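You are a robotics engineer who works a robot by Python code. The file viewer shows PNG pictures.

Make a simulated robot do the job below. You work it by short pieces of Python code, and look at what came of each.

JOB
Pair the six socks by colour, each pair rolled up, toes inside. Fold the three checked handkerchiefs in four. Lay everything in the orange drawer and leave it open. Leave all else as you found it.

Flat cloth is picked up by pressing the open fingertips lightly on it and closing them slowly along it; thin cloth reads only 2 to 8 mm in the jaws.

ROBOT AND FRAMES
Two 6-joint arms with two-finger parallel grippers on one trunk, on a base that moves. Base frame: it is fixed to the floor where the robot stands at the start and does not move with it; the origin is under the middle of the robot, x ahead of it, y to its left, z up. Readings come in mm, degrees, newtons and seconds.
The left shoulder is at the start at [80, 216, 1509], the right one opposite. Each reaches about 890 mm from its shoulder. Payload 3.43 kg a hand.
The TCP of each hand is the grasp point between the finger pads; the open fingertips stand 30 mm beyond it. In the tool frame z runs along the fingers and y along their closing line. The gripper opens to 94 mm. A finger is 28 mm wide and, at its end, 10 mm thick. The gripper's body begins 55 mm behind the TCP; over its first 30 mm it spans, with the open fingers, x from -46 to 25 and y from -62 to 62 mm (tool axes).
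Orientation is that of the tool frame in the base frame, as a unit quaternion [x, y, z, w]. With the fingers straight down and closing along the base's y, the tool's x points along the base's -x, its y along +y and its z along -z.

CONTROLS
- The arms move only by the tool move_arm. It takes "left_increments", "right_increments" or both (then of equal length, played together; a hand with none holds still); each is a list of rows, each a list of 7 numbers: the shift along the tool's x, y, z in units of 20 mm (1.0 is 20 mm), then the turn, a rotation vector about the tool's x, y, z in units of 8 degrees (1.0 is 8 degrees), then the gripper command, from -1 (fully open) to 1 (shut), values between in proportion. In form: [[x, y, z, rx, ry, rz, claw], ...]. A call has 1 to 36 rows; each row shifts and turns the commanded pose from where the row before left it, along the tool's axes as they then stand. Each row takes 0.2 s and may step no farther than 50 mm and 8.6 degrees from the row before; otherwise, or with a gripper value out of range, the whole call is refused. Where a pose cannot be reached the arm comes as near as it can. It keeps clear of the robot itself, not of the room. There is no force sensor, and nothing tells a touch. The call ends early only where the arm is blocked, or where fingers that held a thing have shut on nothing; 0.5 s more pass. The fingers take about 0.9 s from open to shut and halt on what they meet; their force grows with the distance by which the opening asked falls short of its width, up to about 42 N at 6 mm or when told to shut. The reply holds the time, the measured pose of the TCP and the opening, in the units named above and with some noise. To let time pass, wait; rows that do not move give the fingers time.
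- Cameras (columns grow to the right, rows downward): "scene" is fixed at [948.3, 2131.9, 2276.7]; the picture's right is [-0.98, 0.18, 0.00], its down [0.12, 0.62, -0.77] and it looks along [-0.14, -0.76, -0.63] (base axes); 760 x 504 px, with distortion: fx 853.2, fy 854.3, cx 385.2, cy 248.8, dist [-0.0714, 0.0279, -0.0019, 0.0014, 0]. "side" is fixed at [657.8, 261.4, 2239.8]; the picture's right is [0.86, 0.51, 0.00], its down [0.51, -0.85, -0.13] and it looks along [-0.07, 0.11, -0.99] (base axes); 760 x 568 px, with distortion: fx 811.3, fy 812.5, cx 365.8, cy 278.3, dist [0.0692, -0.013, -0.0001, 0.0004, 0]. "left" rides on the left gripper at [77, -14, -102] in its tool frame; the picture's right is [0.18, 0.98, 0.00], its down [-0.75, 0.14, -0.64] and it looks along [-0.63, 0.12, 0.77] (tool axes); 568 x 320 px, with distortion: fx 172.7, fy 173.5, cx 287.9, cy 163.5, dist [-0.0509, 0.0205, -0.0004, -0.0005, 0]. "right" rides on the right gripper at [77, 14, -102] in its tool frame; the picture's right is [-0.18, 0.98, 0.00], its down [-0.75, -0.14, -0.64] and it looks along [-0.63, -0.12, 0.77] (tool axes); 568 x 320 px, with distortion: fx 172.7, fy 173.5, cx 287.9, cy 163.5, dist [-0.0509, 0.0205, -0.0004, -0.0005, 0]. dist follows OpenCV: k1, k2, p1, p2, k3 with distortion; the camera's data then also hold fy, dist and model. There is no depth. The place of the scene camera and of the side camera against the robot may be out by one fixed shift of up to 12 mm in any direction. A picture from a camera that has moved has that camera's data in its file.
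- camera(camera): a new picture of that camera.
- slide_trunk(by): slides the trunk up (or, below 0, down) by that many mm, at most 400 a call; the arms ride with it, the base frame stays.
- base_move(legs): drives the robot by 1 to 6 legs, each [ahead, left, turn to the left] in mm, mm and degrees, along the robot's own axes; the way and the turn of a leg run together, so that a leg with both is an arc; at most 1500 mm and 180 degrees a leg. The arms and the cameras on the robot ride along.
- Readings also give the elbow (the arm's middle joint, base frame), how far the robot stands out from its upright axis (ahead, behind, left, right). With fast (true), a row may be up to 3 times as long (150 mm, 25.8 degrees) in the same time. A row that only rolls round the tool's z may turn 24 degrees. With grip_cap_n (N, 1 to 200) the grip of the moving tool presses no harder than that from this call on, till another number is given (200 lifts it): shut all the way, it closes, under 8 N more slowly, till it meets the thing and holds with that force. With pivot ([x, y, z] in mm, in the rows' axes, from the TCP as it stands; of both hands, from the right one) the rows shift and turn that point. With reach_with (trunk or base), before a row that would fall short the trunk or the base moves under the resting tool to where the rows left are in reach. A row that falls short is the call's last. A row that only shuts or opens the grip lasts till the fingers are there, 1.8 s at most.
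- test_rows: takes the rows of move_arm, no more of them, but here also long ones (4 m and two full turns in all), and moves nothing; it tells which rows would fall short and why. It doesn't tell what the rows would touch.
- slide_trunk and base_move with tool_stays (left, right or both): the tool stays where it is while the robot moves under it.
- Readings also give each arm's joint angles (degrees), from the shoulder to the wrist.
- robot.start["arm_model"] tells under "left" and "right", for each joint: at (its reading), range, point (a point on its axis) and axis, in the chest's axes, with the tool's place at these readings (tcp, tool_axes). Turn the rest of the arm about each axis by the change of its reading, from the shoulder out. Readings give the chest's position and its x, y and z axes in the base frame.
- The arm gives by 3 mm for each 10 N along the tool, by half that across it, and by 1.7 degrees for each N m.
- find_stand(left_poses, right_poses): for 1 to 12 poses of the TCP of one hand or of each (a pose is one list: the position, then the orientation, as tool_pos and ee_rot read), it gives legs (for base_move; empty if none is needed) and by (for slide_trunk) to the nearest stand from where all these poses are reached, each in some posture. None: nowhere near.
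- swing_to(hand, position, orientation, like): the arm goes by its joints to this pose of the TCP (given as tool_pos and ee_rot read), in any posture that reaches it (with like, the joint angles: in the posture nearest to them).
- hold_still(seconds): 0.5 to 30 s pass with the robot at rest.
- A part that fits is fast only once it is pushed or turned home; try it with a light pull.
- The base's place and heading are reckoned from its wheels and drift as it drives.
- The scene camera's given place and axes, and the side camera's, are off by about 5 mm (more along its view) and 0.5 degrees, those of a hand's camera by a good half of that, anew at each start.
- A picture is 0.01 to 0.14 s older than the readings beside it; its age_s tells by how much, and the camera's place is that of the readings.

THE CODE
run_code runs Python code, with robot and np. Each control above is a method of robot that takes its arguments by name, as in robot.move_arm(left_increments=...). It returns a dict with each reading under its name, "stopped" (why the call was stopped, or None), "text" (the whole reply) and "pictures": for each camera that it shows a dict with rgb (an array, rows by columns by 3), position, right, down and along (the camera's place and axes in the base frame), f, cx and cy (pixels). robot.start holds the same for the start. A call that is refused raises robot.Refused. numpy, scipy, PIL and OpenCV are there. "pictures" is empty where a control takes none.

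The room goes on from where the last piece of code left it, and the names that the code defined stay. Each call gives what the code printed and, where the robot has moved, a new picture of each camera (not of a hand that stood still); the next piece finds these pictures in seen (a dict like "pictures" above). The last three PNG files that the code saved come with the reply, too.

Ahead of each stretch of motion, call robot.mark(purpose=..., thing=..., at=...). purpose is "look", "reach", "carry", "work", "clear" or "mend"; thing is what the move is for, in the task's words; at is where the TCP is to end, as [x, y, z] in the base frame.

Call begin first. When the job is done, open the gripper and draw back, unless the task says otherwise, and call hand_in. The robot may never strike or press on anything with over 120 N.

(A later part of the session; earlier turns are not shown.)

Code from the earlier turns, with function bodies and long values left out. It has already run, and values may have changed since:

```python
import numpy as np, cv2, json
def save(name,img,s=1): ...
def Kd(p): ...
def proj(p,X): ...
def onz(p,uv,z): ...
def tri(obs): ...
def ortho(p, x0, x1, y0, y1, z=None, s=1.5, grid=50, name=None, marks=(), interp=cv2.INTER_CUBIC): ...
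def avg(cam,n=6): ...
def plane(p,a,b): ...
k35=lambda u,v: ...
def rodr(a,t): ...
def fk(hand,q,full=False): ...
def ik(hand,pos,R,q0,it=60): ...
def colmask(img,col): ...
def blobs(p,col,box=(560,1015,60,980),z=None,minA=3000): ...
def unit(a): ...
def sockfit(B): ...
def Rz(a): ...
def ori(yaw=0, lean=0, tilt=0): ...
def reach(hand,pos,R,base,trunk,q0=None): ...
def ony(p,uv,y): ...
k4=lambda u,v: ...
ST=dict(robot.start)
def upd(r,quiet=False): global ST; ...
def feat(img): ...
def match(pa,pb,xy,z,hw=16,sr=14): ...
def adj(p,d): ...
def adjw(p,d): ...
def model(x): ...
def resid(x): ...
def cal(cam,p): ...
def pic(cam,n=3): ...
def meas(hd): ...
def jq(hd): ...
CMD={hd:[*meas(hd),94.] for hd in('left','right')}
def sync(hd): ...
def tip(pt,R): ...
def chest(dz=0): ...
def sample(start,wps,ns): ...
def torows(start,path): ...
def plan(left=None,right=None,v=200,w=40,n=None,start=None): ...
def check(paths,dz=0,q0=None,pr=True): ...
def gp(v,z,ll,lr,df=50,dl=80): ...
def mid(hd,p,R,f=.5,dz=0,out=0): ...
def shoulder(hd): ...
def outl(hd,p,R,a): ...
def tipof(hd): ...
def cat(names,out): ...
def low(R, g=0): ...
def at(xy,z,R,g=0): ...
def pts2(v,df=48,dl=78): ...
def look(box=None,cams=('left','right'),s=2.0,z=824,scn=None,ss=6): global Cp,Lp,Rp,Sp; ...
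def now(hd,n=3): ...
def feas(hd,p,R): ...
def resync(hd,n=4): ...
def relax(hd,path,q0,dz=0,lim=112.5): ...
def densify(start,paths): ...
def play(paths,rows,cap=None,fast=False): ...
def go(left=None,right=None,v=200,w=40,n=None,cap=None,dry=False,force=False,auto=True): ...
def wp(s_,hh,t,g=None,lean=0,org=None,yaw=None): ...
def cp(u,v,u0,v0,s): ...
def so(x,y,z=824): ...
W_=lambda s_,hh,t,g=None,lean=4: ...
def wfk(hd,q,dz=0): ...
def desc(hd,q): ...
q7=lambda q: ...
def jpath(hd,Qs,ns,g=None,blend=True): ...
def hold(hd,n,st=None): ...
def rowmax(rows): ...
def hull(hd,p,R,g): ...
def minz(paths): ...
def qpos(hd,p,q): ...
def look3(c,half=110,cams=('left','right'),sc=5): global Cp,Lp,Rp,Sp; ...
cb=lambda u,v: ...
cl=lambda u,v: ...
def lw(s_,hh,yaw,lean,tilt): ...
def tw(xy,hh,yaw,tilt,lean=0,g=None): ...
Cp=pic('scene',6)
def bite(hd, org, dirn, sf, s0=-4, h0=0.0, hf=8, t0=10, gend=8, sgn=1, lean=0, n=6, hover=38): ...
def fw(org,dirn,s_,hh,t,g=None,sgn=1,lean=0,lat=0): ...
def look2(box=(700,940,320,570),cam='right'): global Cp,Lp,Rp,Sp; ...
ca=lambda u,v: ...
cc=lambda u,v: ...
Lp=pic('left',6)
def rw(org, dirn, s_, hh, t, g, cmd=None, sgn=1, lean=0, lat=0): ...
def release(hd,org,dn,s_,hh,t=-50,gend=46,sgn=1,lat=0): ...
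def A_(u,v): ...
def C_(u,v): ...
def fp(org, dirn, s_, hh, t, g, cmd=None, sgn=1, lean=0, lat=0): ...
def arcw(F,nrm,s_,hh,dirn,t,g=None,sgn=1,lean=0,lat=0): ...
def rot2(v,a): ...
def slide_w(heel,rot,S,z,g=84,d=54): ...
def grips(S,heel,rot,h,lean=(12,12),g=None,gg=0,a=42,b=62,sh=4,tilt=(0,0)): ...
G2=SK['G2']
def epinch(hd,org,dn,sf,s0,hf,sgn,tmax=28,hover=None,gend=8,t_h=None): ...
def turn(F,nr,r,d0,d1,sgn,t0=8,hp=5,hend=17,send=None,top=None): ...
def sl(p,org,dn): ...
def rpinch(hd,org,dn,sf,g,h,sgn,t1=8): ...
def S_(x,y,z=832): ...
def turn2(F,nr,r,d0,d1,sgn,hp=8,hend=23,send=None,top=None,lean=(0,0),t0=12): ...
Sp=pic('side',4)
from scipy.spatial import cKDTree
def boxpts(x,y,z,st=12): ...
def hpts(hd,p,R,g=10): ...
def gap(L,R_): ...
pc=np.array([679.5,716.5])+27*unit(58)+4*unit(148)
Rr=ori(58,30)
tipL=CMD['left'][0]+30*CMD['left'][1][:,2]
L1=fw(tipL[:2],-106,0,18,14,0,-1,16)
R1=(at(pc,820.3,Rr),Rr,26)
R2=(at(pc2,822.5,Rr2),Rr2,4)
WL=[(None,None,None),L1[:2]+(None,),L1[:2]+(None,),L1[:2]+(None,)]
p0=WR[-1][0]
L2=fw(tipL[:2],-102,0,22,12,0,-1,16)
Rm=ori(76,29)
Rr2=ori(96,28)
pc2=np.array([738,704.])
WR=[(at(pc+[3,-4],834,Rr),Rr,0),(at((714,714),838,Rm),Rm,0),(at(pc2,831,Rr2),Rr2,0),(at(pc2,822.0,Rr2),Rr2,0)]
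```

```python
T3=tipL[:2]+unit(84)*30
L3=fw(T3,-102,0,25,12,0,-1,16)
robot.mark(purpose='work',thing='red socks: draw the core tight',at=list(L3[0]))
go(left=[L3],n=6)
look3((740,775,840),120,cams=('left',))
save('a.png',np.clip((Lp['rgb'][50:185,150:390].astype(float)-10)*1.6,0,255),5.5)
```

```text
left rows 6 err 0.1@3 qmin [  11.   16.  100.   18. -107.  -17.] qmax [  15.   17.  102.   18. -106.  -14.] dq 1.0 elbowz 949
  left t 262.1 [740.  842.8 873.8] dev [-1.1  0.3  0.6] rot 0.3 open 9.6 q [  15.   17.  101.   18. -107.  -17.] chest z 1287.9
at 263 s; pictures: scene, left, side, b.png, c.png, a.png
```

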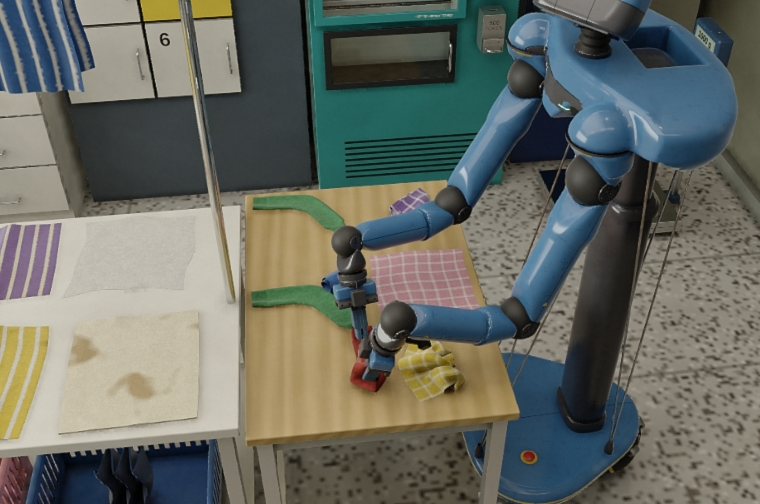

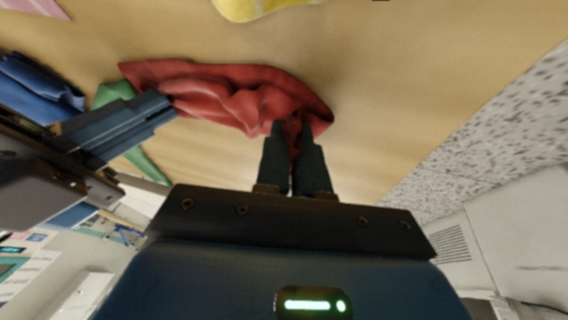

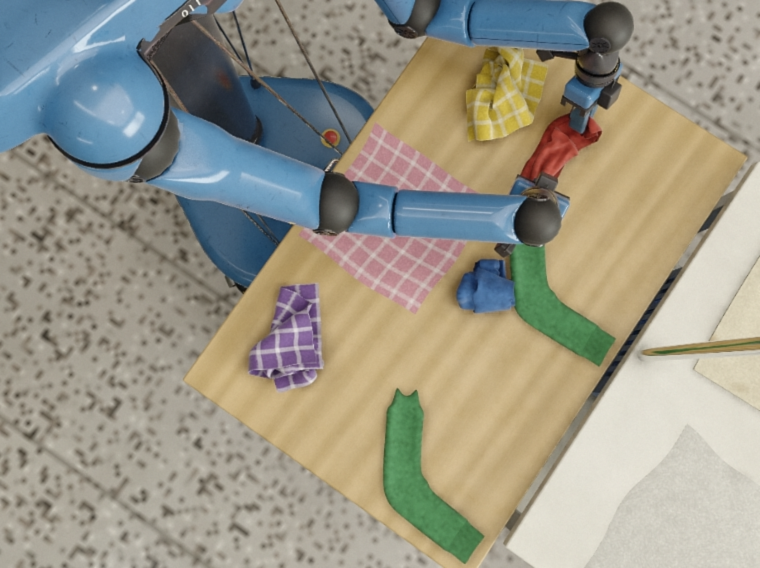

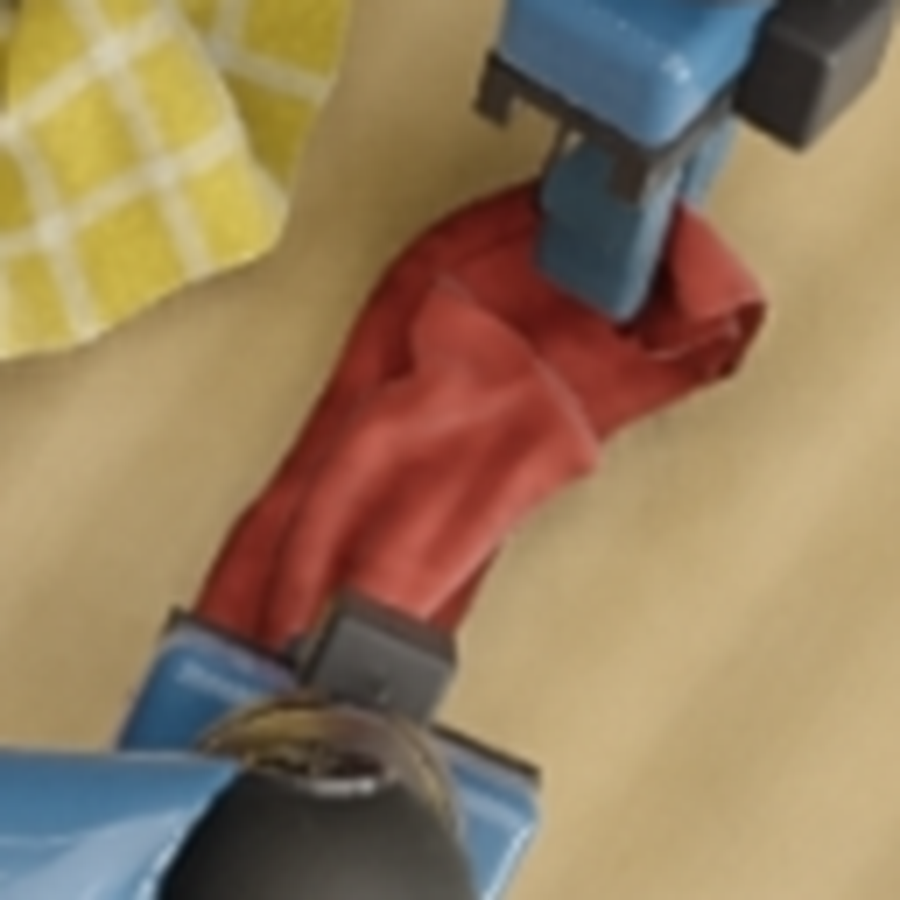

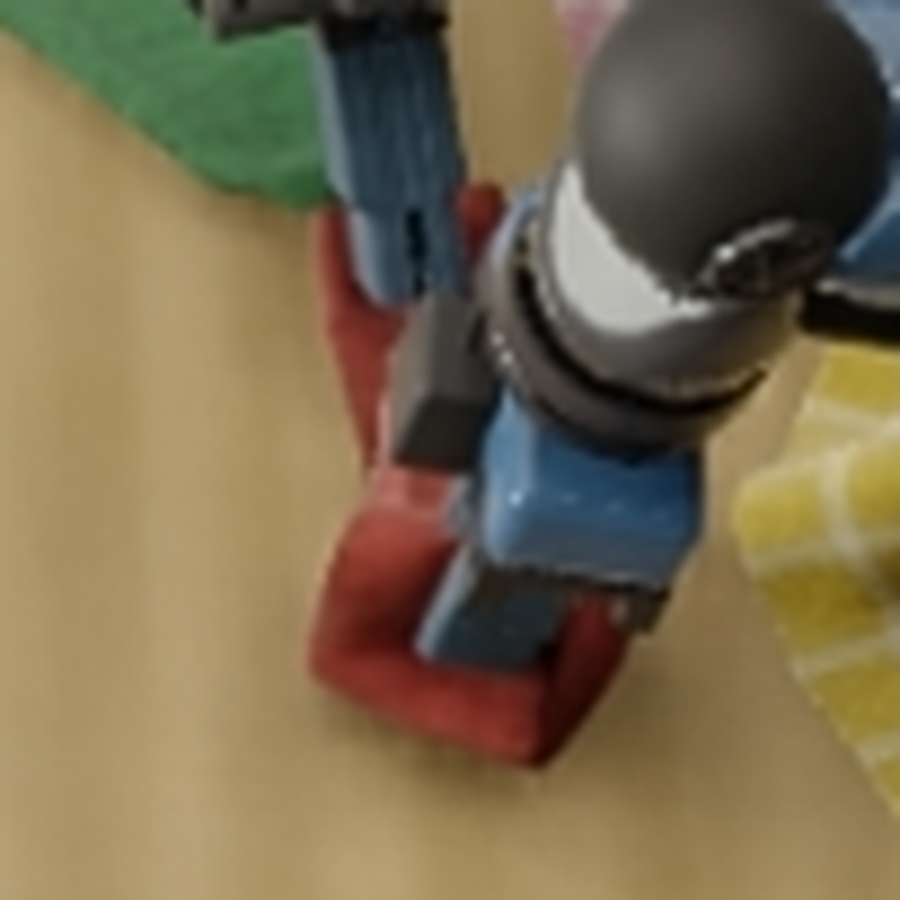

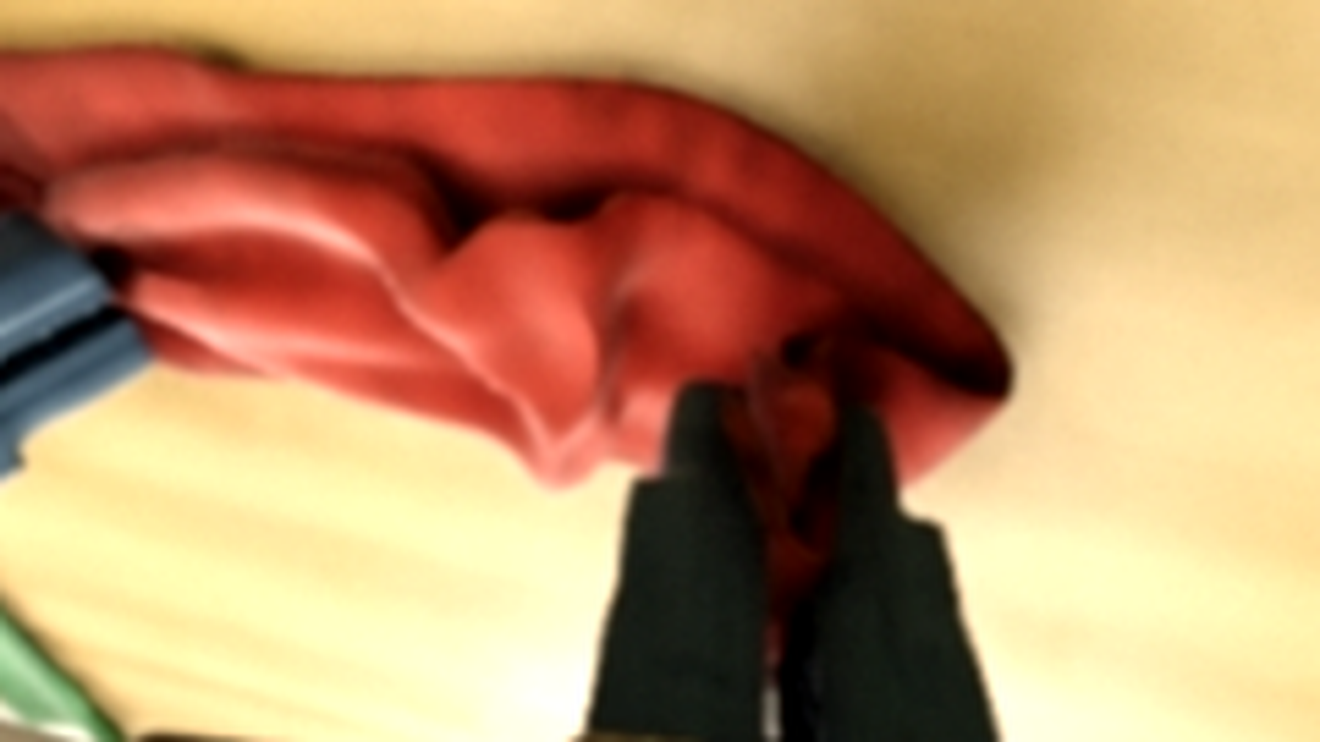

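```python
pc3=pc2-unit(96)*15
WR=[(at(pc2-unit(96)*3,829,Rr2),Rr2,0),(at(pc3,827,Rr2),Rr2,0),(at(pc3-unit(96)*2,823.5,Rr2),Rr2,4),(at(pc3-unit(96)*4,824,ori(96,26)),ori(96,26),26),(at(pc3-unit(96)*8,834,ori(96,24)),ori(96,24),34)]
robot.mark(purpose='work',thing='red socks: draw the upper leg flat',at=list(WR[-1][0]))
go(right=WR,n=[1,2,1,2,1])
hR=slide_w(G2['heel'],0,G2,872)
WR=[(np.array([750,620,915.]),ori(90,22),40),(np.array([785,400,935.]),ori(70,14),66),hR]
robot.mark(purpose='clear',thing='red socks',at=list(hR[0]))
go(right=WR,v=[200,260,260])
d5=-104;o5=T3
W=[fw(o5,-103,0,26,-14,0,-1,10),fw(o5,d5,3,26,-36,0,-1,6),fw(o5,d5,6,22,-54,0,-1,4)]
robot.mark(purpose='work',thing='red socks: lay the core forwards',at=list(W[-1][0]))
go(left=W,n=[3,3,2],cap=200)
look2((660,860,640,900),'left')
```

```text
right rows 7 err 0.0@1 qmin [-26.  32.  71.  23. -97. -68.] qmax [-25.  33.  73.  27. -93. -67.] dq 2.0 elbowz 1000
  right t 264.7 [742.6 668.2 866.9] dev [ 0.9 -0.8 -0.2] rot 0.2 open 33.8 q [-26.  33.  73.  23. -97. -67.] chest z 1287.8
right extra lean max 7.5 end 0.0
right rows 14 err 0.3@13 qmin [ -25.   27.   61.   -0. -112.  -78.] qmax [  19.   45.   96.   22. -101.  -60.] dq 10.0 elbowz 983
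  right t 268.4 [817.8 146.6 902.4] dev [-0.1 -1.5  0.4] rot 0.4 open 84.5 q [  20.   45.   61.    0. -105.  -76.] chest z 1287.9
left rows 10 err 0.0@6 qmin [ -17.   14.   89.  -55. -107.  -19.] qmax [ 12.  17. 104.  11. -97.  -8.] dq 8.0 elbowz 945
  left t 271.2 [738.7 805.7 859.4] dev [ 0.1 -0.4 -0.2] rot 0.1 open 8.4 q [-18.  14.  89. -55. -97.  -8.] chest z 1287.9
at 271 s; pictures: scene, right, left, side, a.png, b.png, c.png
```

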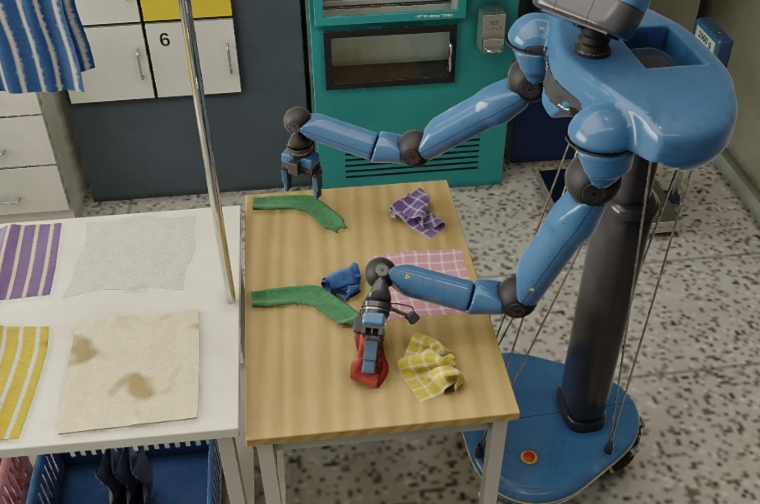

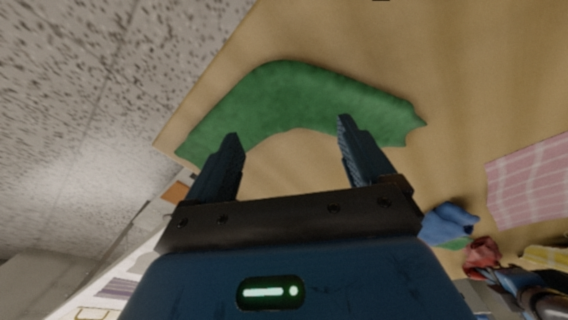

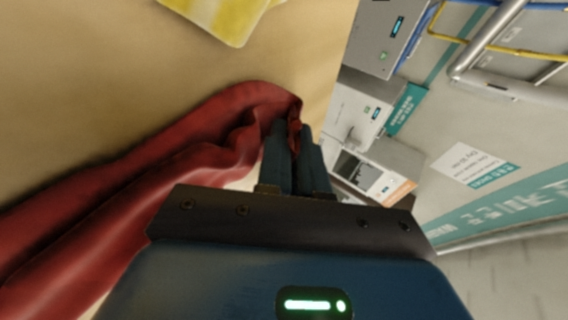

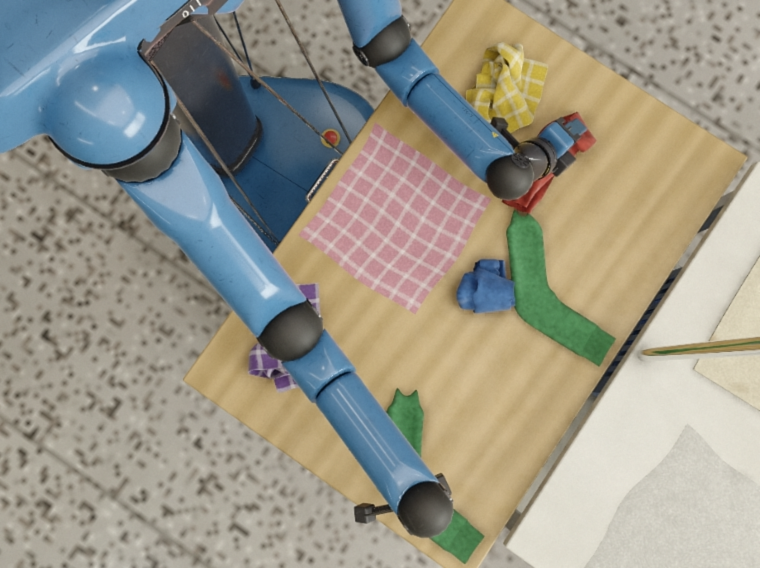

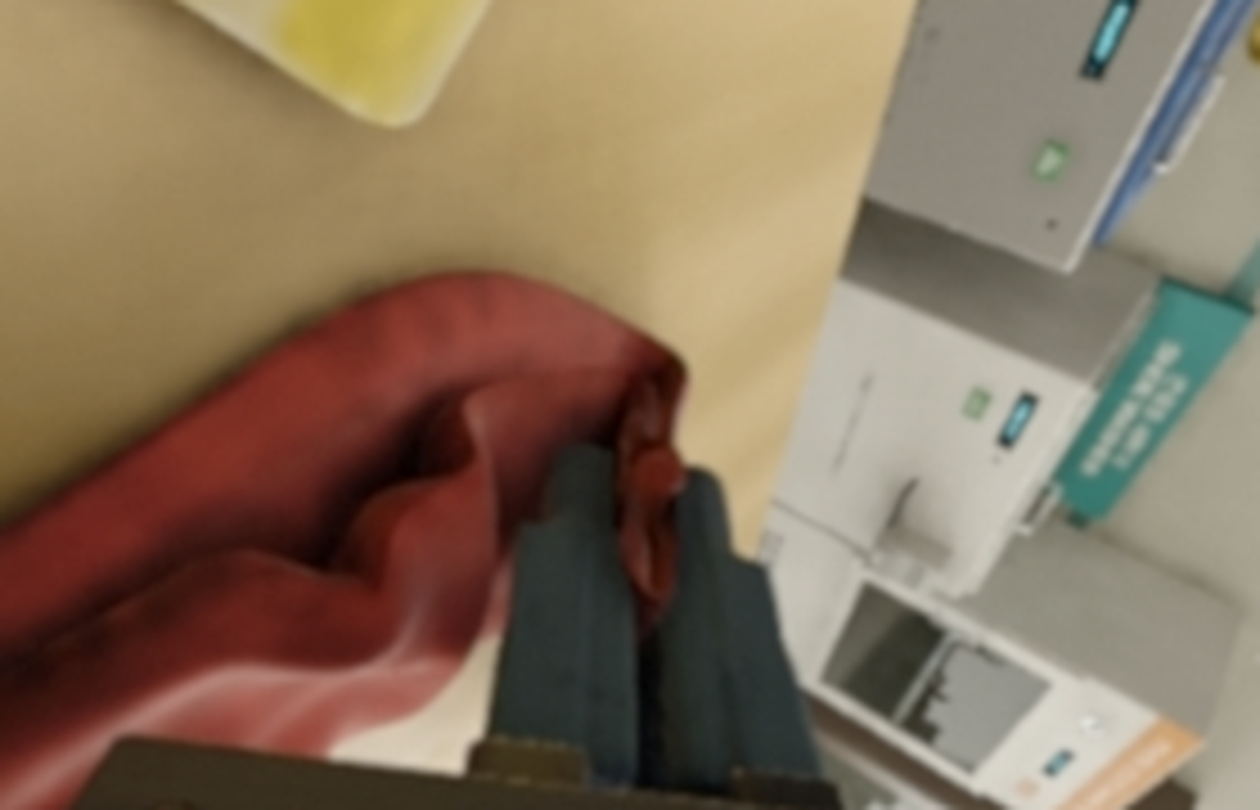

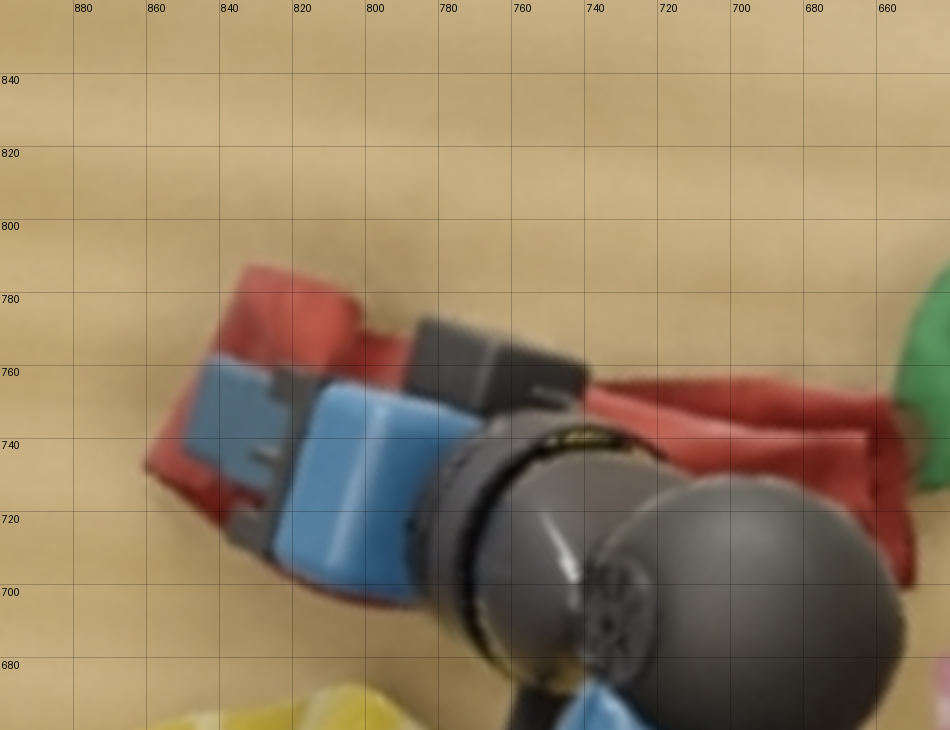

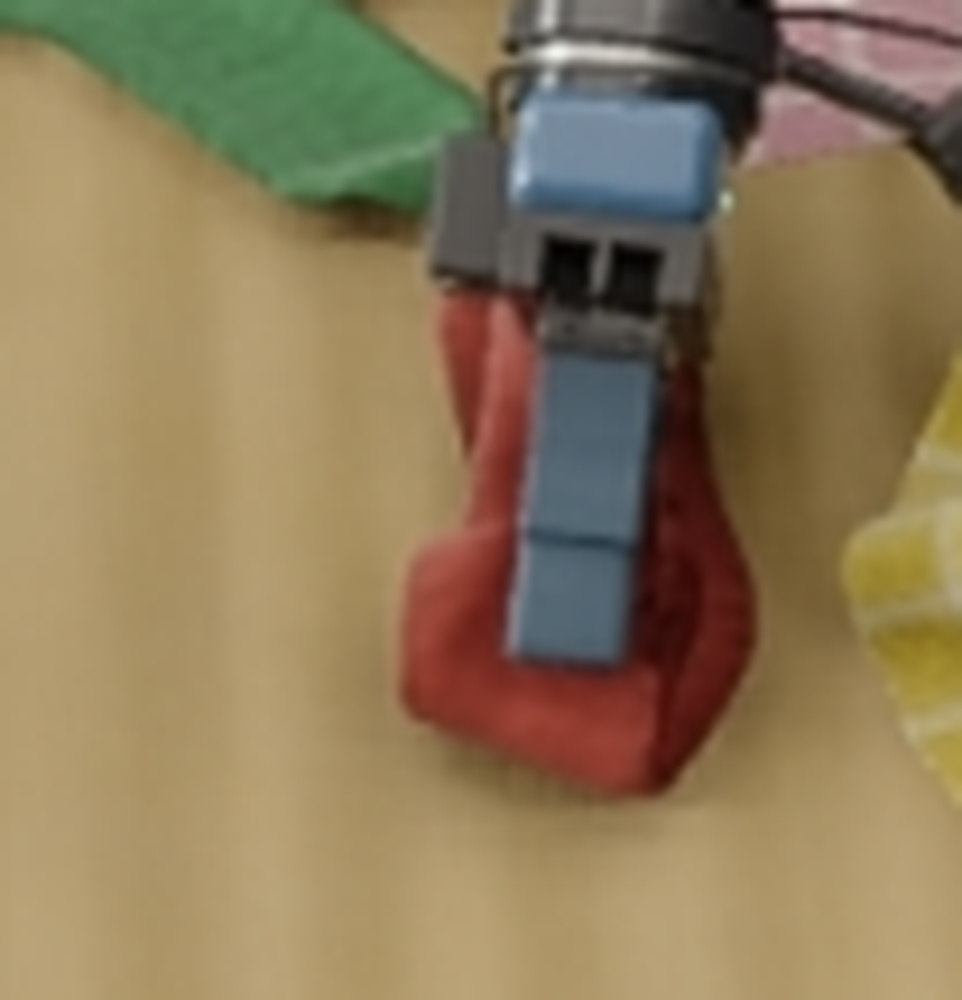

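```python
o6=o5+np.array([10,40.])
W=[fw(o5,d5,6,15.5,-53,0,-1,4),fw(o5+[5,20],d5,6,15.5,-53,0,-1,4),fw(o6,d5,6,15.5,-53,0,-1,4),fw(o6,d5,7,19,-53,0,-1,4)]
robot.mark(purpose='carry',thing='red socks: slide clear of the green toe',at=list(W[-1][0]))
go(left=W,n=[2,2,2,1])
W=[rw(o6,d5,5,24,-46,14,17,-1,4),rw(o6,d5,7,23,-31,25,28,-1,4),rw(o6,d5,9,21,-13,38,41,-1,5),rw(o6,d5,10,20,-2,48,48,-1,8)]
robot.mark(purpose='clear',thing='red socks',at=list(W[-1][0]))
go(left=W,n=[2,2,2,2])
look2((660,860,640,920),'left')
```

```text
left rows 7 err 0.2@4 qmin [-17.  14.  88. -54. -97. -11.] qmax [-12.  14.  89. -53. -93.  -7.] dq 2.0 elbowz 945
  left t 273.0 [748.2 845.8 856.9] dev [-0.3  0.3 -0.1] rot 0.2 open 8.4 q [-12.  14.  89. -53. -93. -11.] chest z 1287.8
left rows 9 err 0.0@2 qmin [ -11.   14.   91.  -49. -109.  -20.] qmax [  8.  19.  98.   1. -94. -12.] dq 8.0 elbowz 945
  left t 275.8 [744.7 842.1 869. ] dev [-0.8  0.1  0.1] rot 0.4 open 47.9 q [   8.   19.   99.    1. -110.  -20.] chest z 1287.9
at 276 s; pictures: scene, left, side, a.png, b.png, c.png
```

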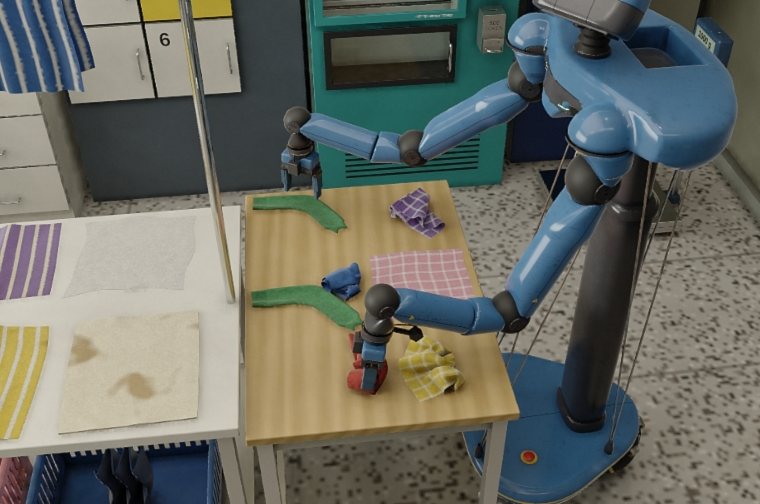

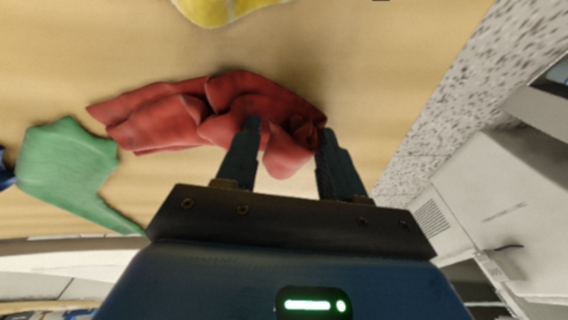

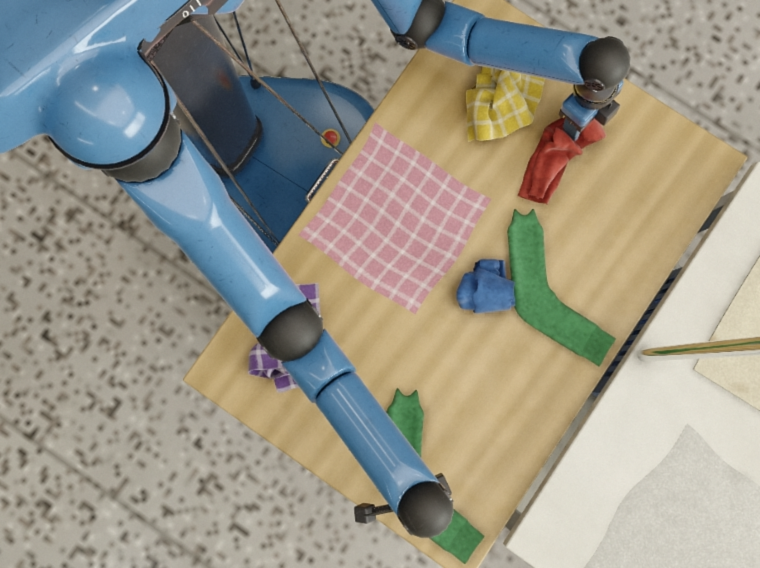

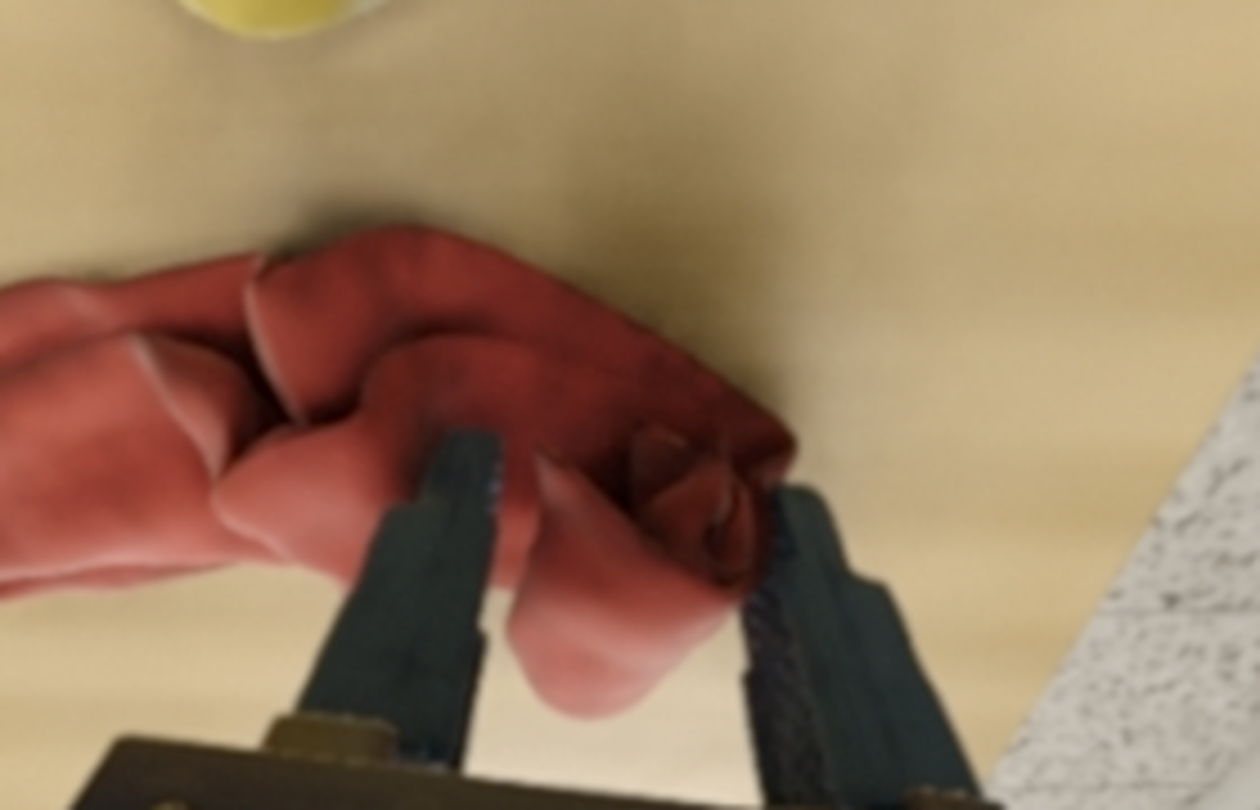

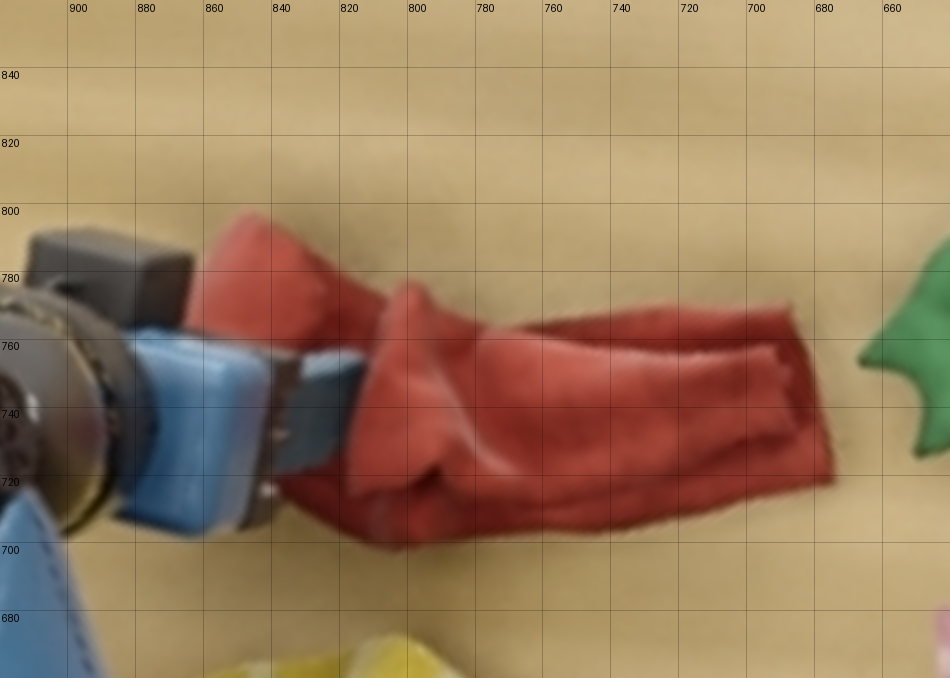

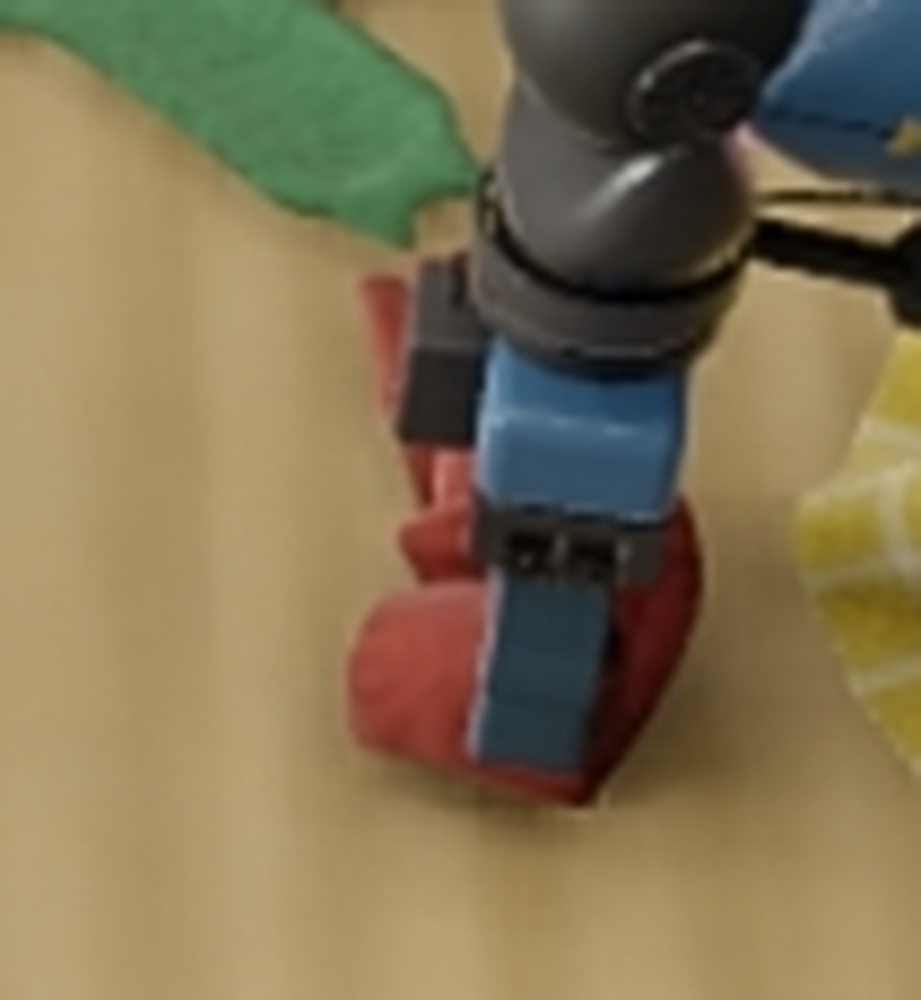

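```python
W=[rw(o6,d5,21,22,1,56,56,-1,8),rw(o6,d5,31,19,3,62,62,-1,8),rw(o6,d5,35,11.5,6,62,62,-1,8)]
robot.mark(purpose='work',thing='red socks: roll the core forwards and press it',at=list(W[-1][0]))
go(left=W,n=[2,2,2])
look2((660,860,640,920),'left')
```

```text
left rows 6 err 0.1@1 qmin [   7.   19.   98.    2. -111.  -20.] qmax [   8.   19.   99.    9. -110.  -17.] dq 2.0 elbowz 957
  left t 277.5 [737.8 816.  864.7] dev [-1.   0.9  0.4] rot 0.2 open 61.6 q [   8.   19.   98.    9. -111.  -16.] chest z 1287.9
at 278 s; pictures: scene, left, side, a.png, b.png, c.png
```

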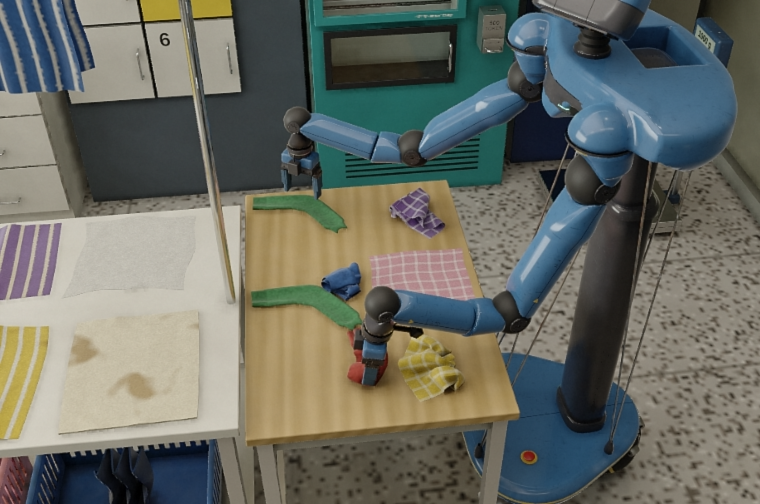

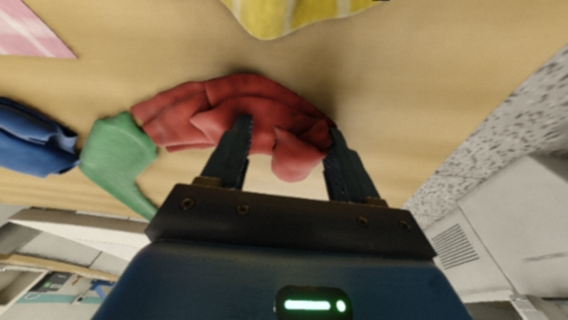

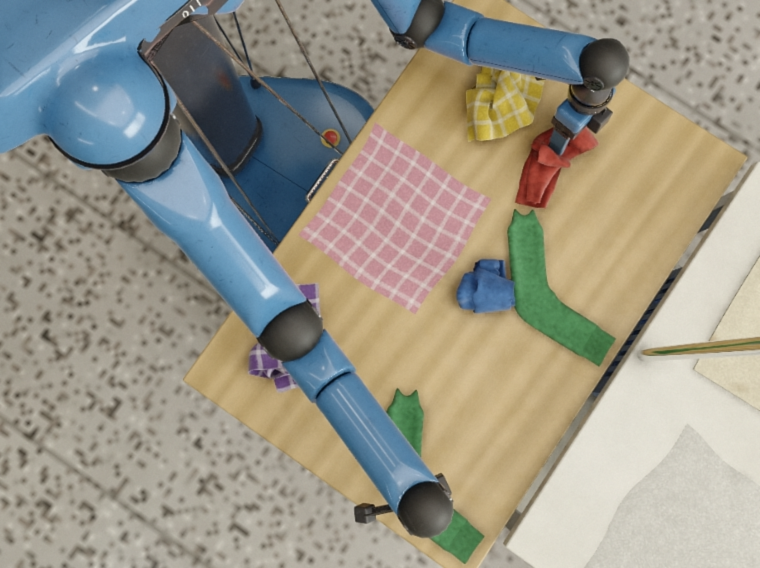

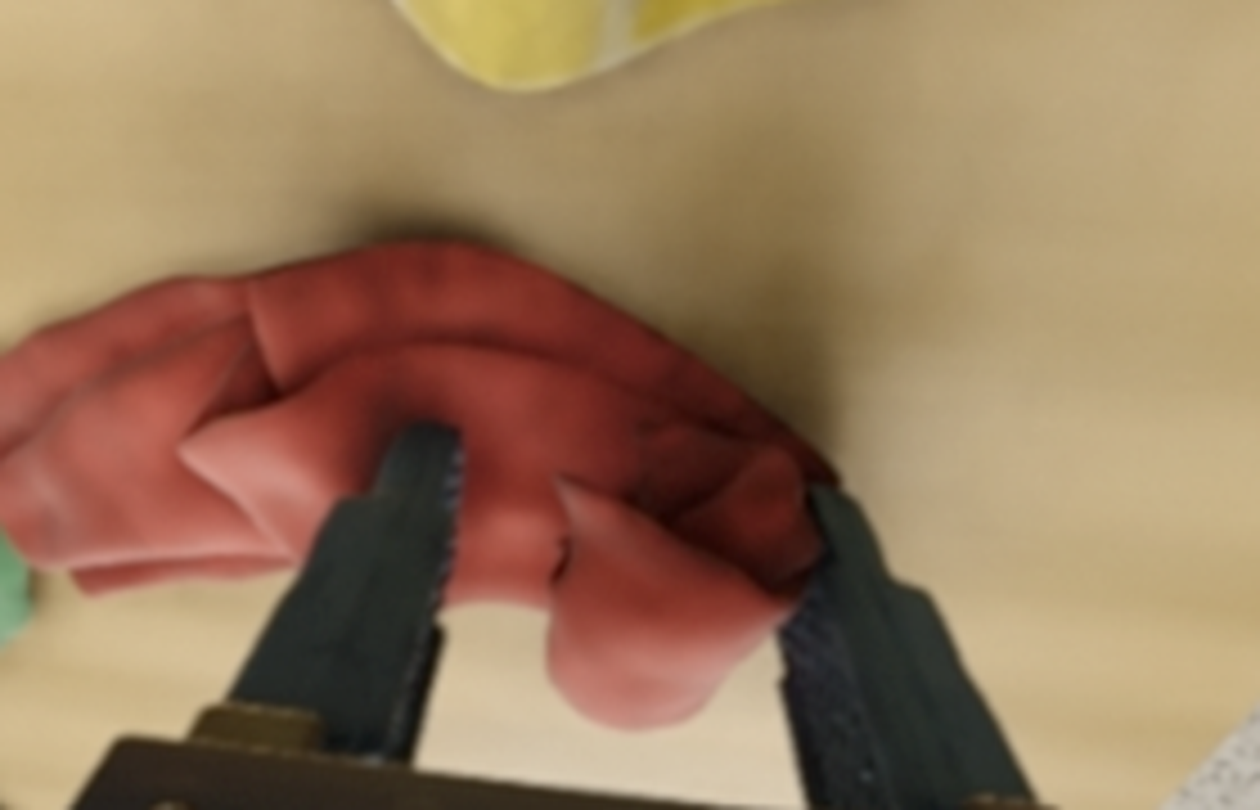

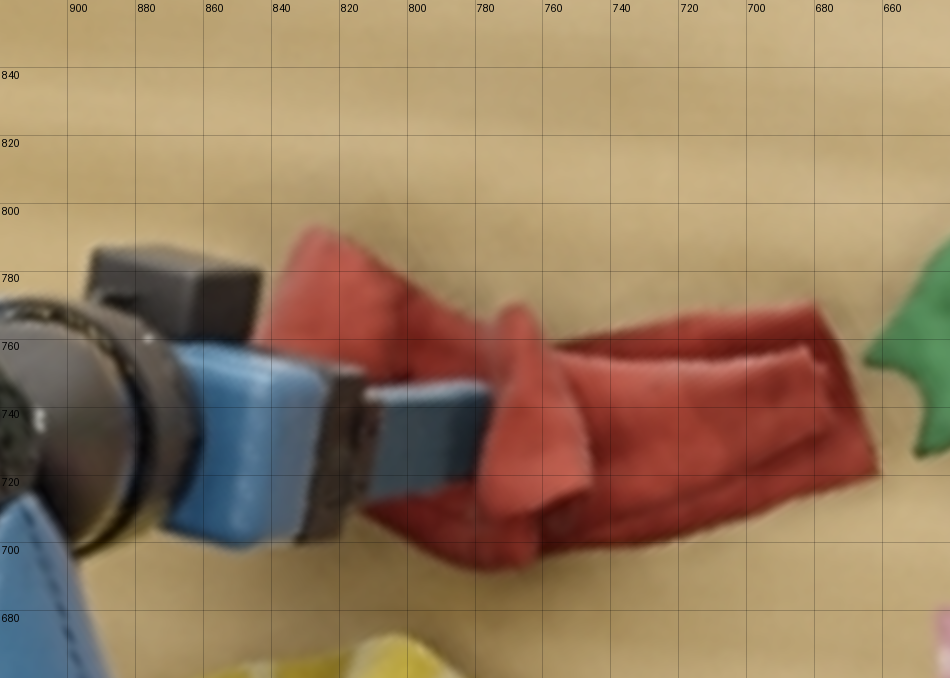

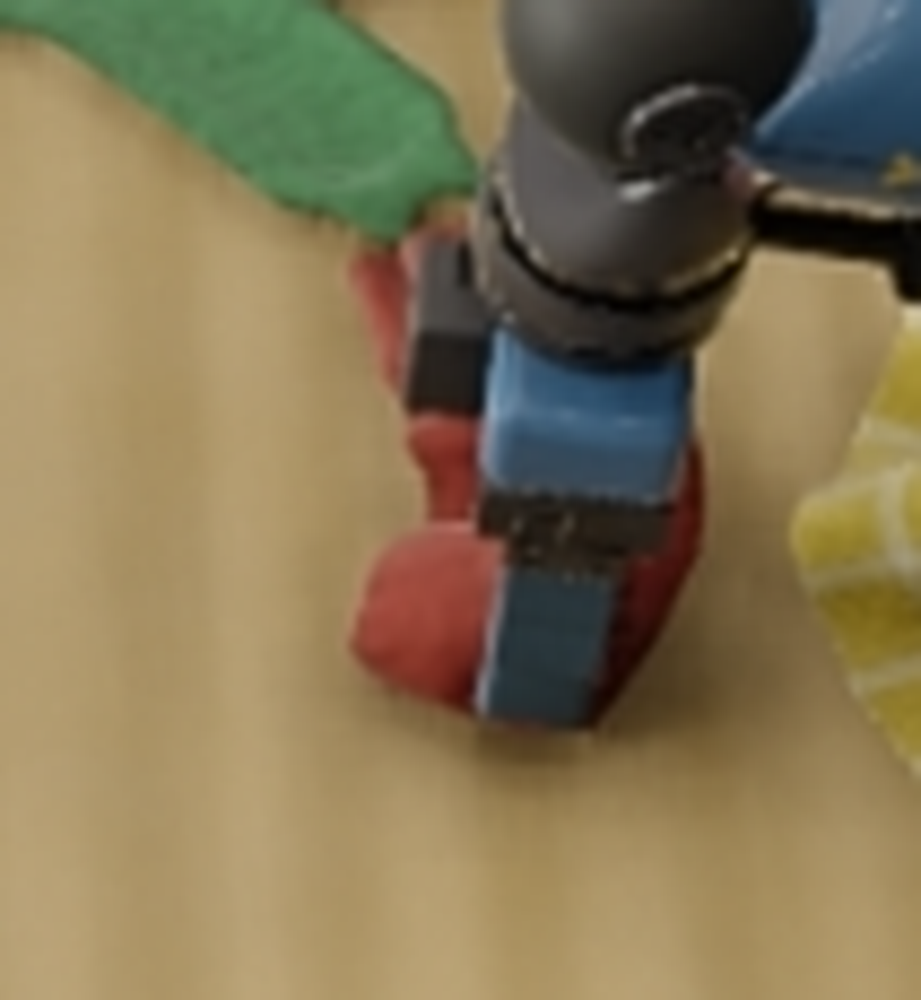

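```python
print('ear L',onz(Lp,A_(557,478),832),onz(Lp,A_(557,478),840))
print('far rear',tri([(Sp,S_(793,826)),(Cp,C_(350,645))]))
print('nose',onz(Lp,A_(548,660),850),'top',onz(Lp,A_(640,728),858),'rear L',onz(Lp,A_(835,475),828),'edge top L',onz(Lp,A_(785,605),850))
print('ruck',onz(Lp,A_(182,452),842),onz(Lp,A_(290,560),840))
print(CMD['left'][0]+30*CMD['left'][1][:,2],o6+unit(d5)*35)
u0,v0=[int(a) for a in S_(745,790)];save('b.png',np.clip((Sp['rgb'][v0-50:v0+50,u0-50:u0+50].astype(float)-20)*1.5,0,255),9)
save('a.png',np.clip((Lp['rgb'][60:195,180:360].astype(float)-10)*1.7,0,255),7)
o,Rb=chest()
for t,l in[(25,14),(25,20),(25,26),(15,14)]:
    w=rw((762,840),-115,-3,25,t,42,None,-1,l);print(t,l,feas('left',*w[:2]))
```

```text
ear L [734.2 799.1 832. ] [728.7 801.2 840. ]
far rear (array([793. , 823.9, 837.1]), [np.float64(0.5), np.float64(0.5)])
nose [764.9 797.  850. ] top [774.6 816.  858. ] rear L [734.7 850.4 828. ] edge top L [747.2 842.  850. ]
ruck [723.3 732.7 842. ] [749.9 742.8 840. ]
[742.1 811.1 834.7] [749.5 841. ]
25 14 ([18, 26, 86, 31, -114, -27], np.float64(0.2), 978)
25 20 ([20, 22, 90, 34, -110, -26], np.float64(0.0), 967)
25 26 ([21, 19, 93, 37, -106, -27], np.float64(0.0), 958)
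15 14 ([15, 22, 93, 22, -112, -28], np.float64(0.1), 967)
at 278 s; pictures: b.png, a.png
```

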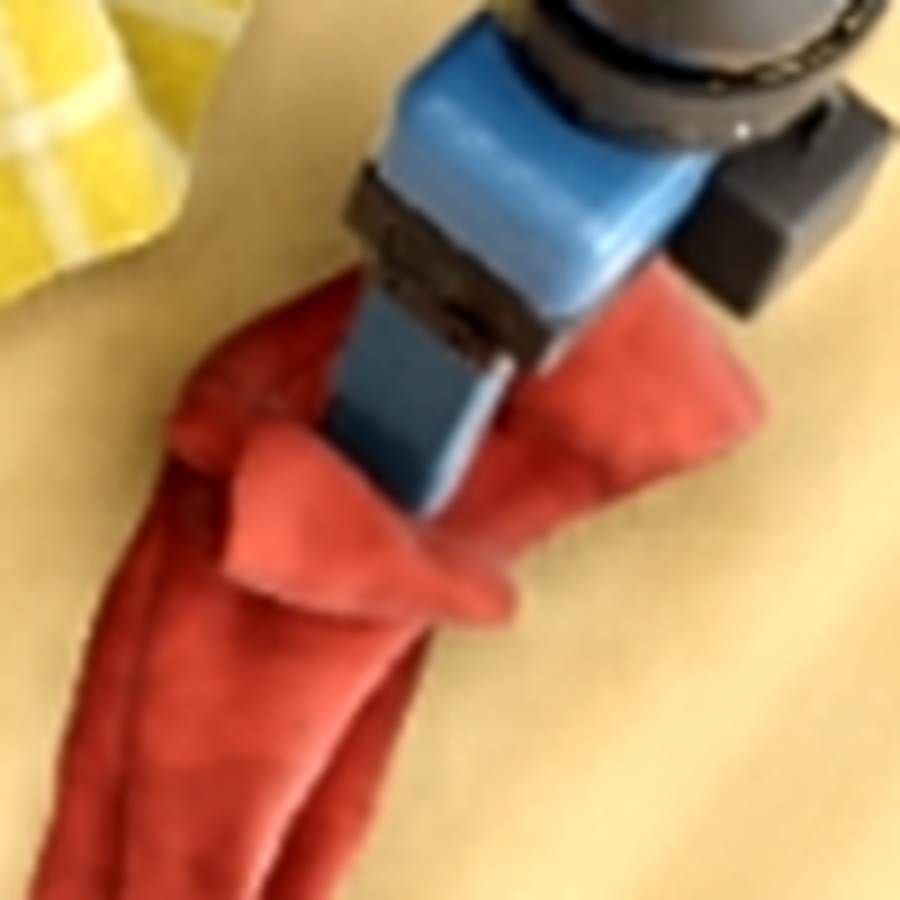

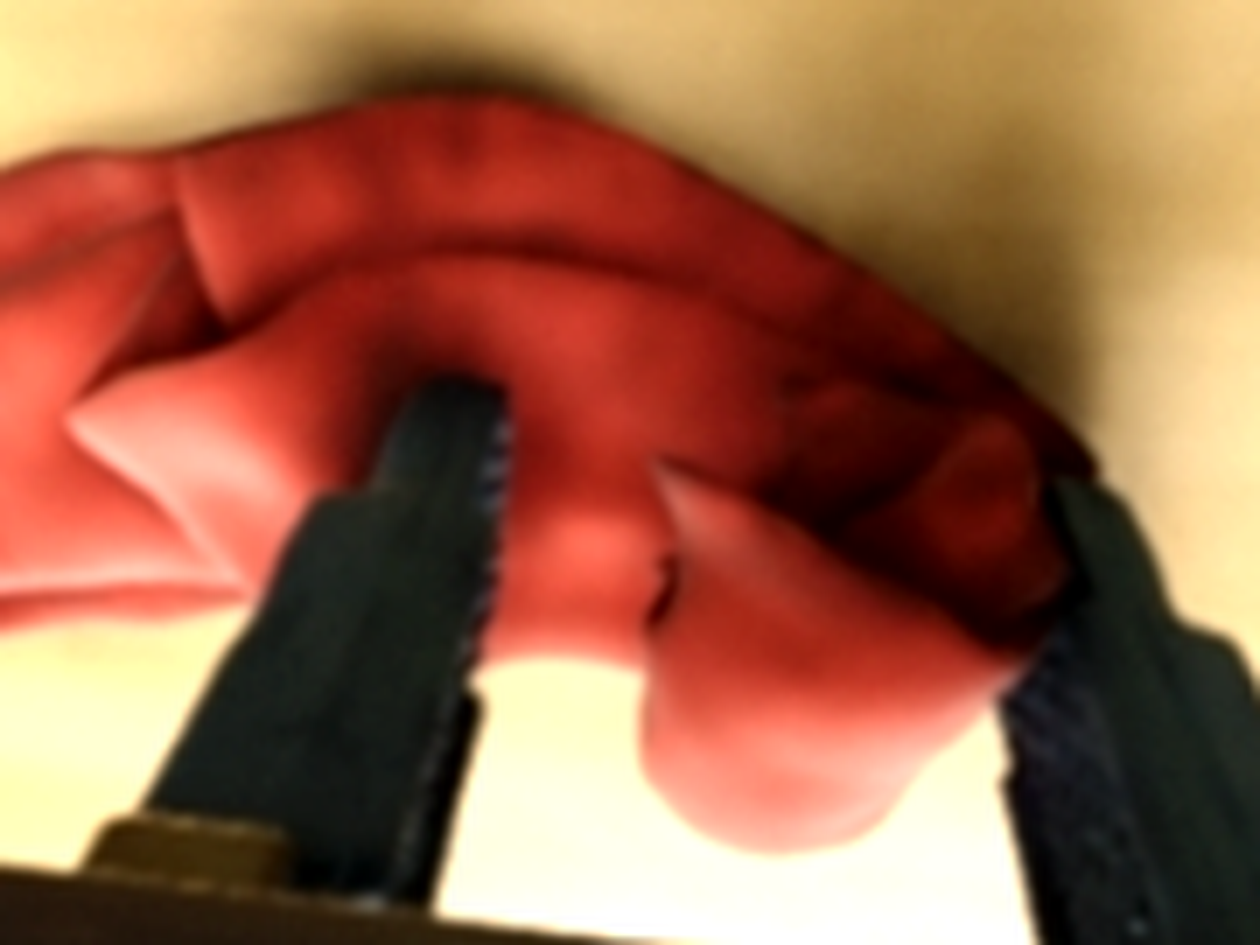

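```python
org=np.array([763,838.]);dn=-114
W=[rw(org,-107,2,19,20,58,None,-1,15,-12),rw(org,-112,-1,28,29,38,None,-1,22,-4),fp(org,dn,15,46,29,22,None,-1,22),fp(org,dn,20,34,24,27,None,-1,20),fp(org,dn,30,20,13,34,None,-1,14),fp(org,dn,34,10.5,6,36,None,-1,10)]
robot.mark(purpose='work',thing='red socks: roll the core forwards under the finger',at=list(W[-1][0]))
go(left=W,n=[2,2,2,1,2,2])
look2((660,860,640,920),'left')
```

```text
left rows 11 err 0.2@4 qmin [  10.   19.   87.   11. -111.  -28.] qmax [  22.   24.   98.   38. -109.  -17.] dq 9.0 elbowz 957
  left t 280.7 [752.2 829.4 858.2] dev [-0.7  1.2  0.2] rot 0.3 open 36.8 q [  10.   21.   94.   11. -109.  -28.] chest z 1287.9
at 281 s; pictures: scene, left, side, a.png, b.png, c.png
```

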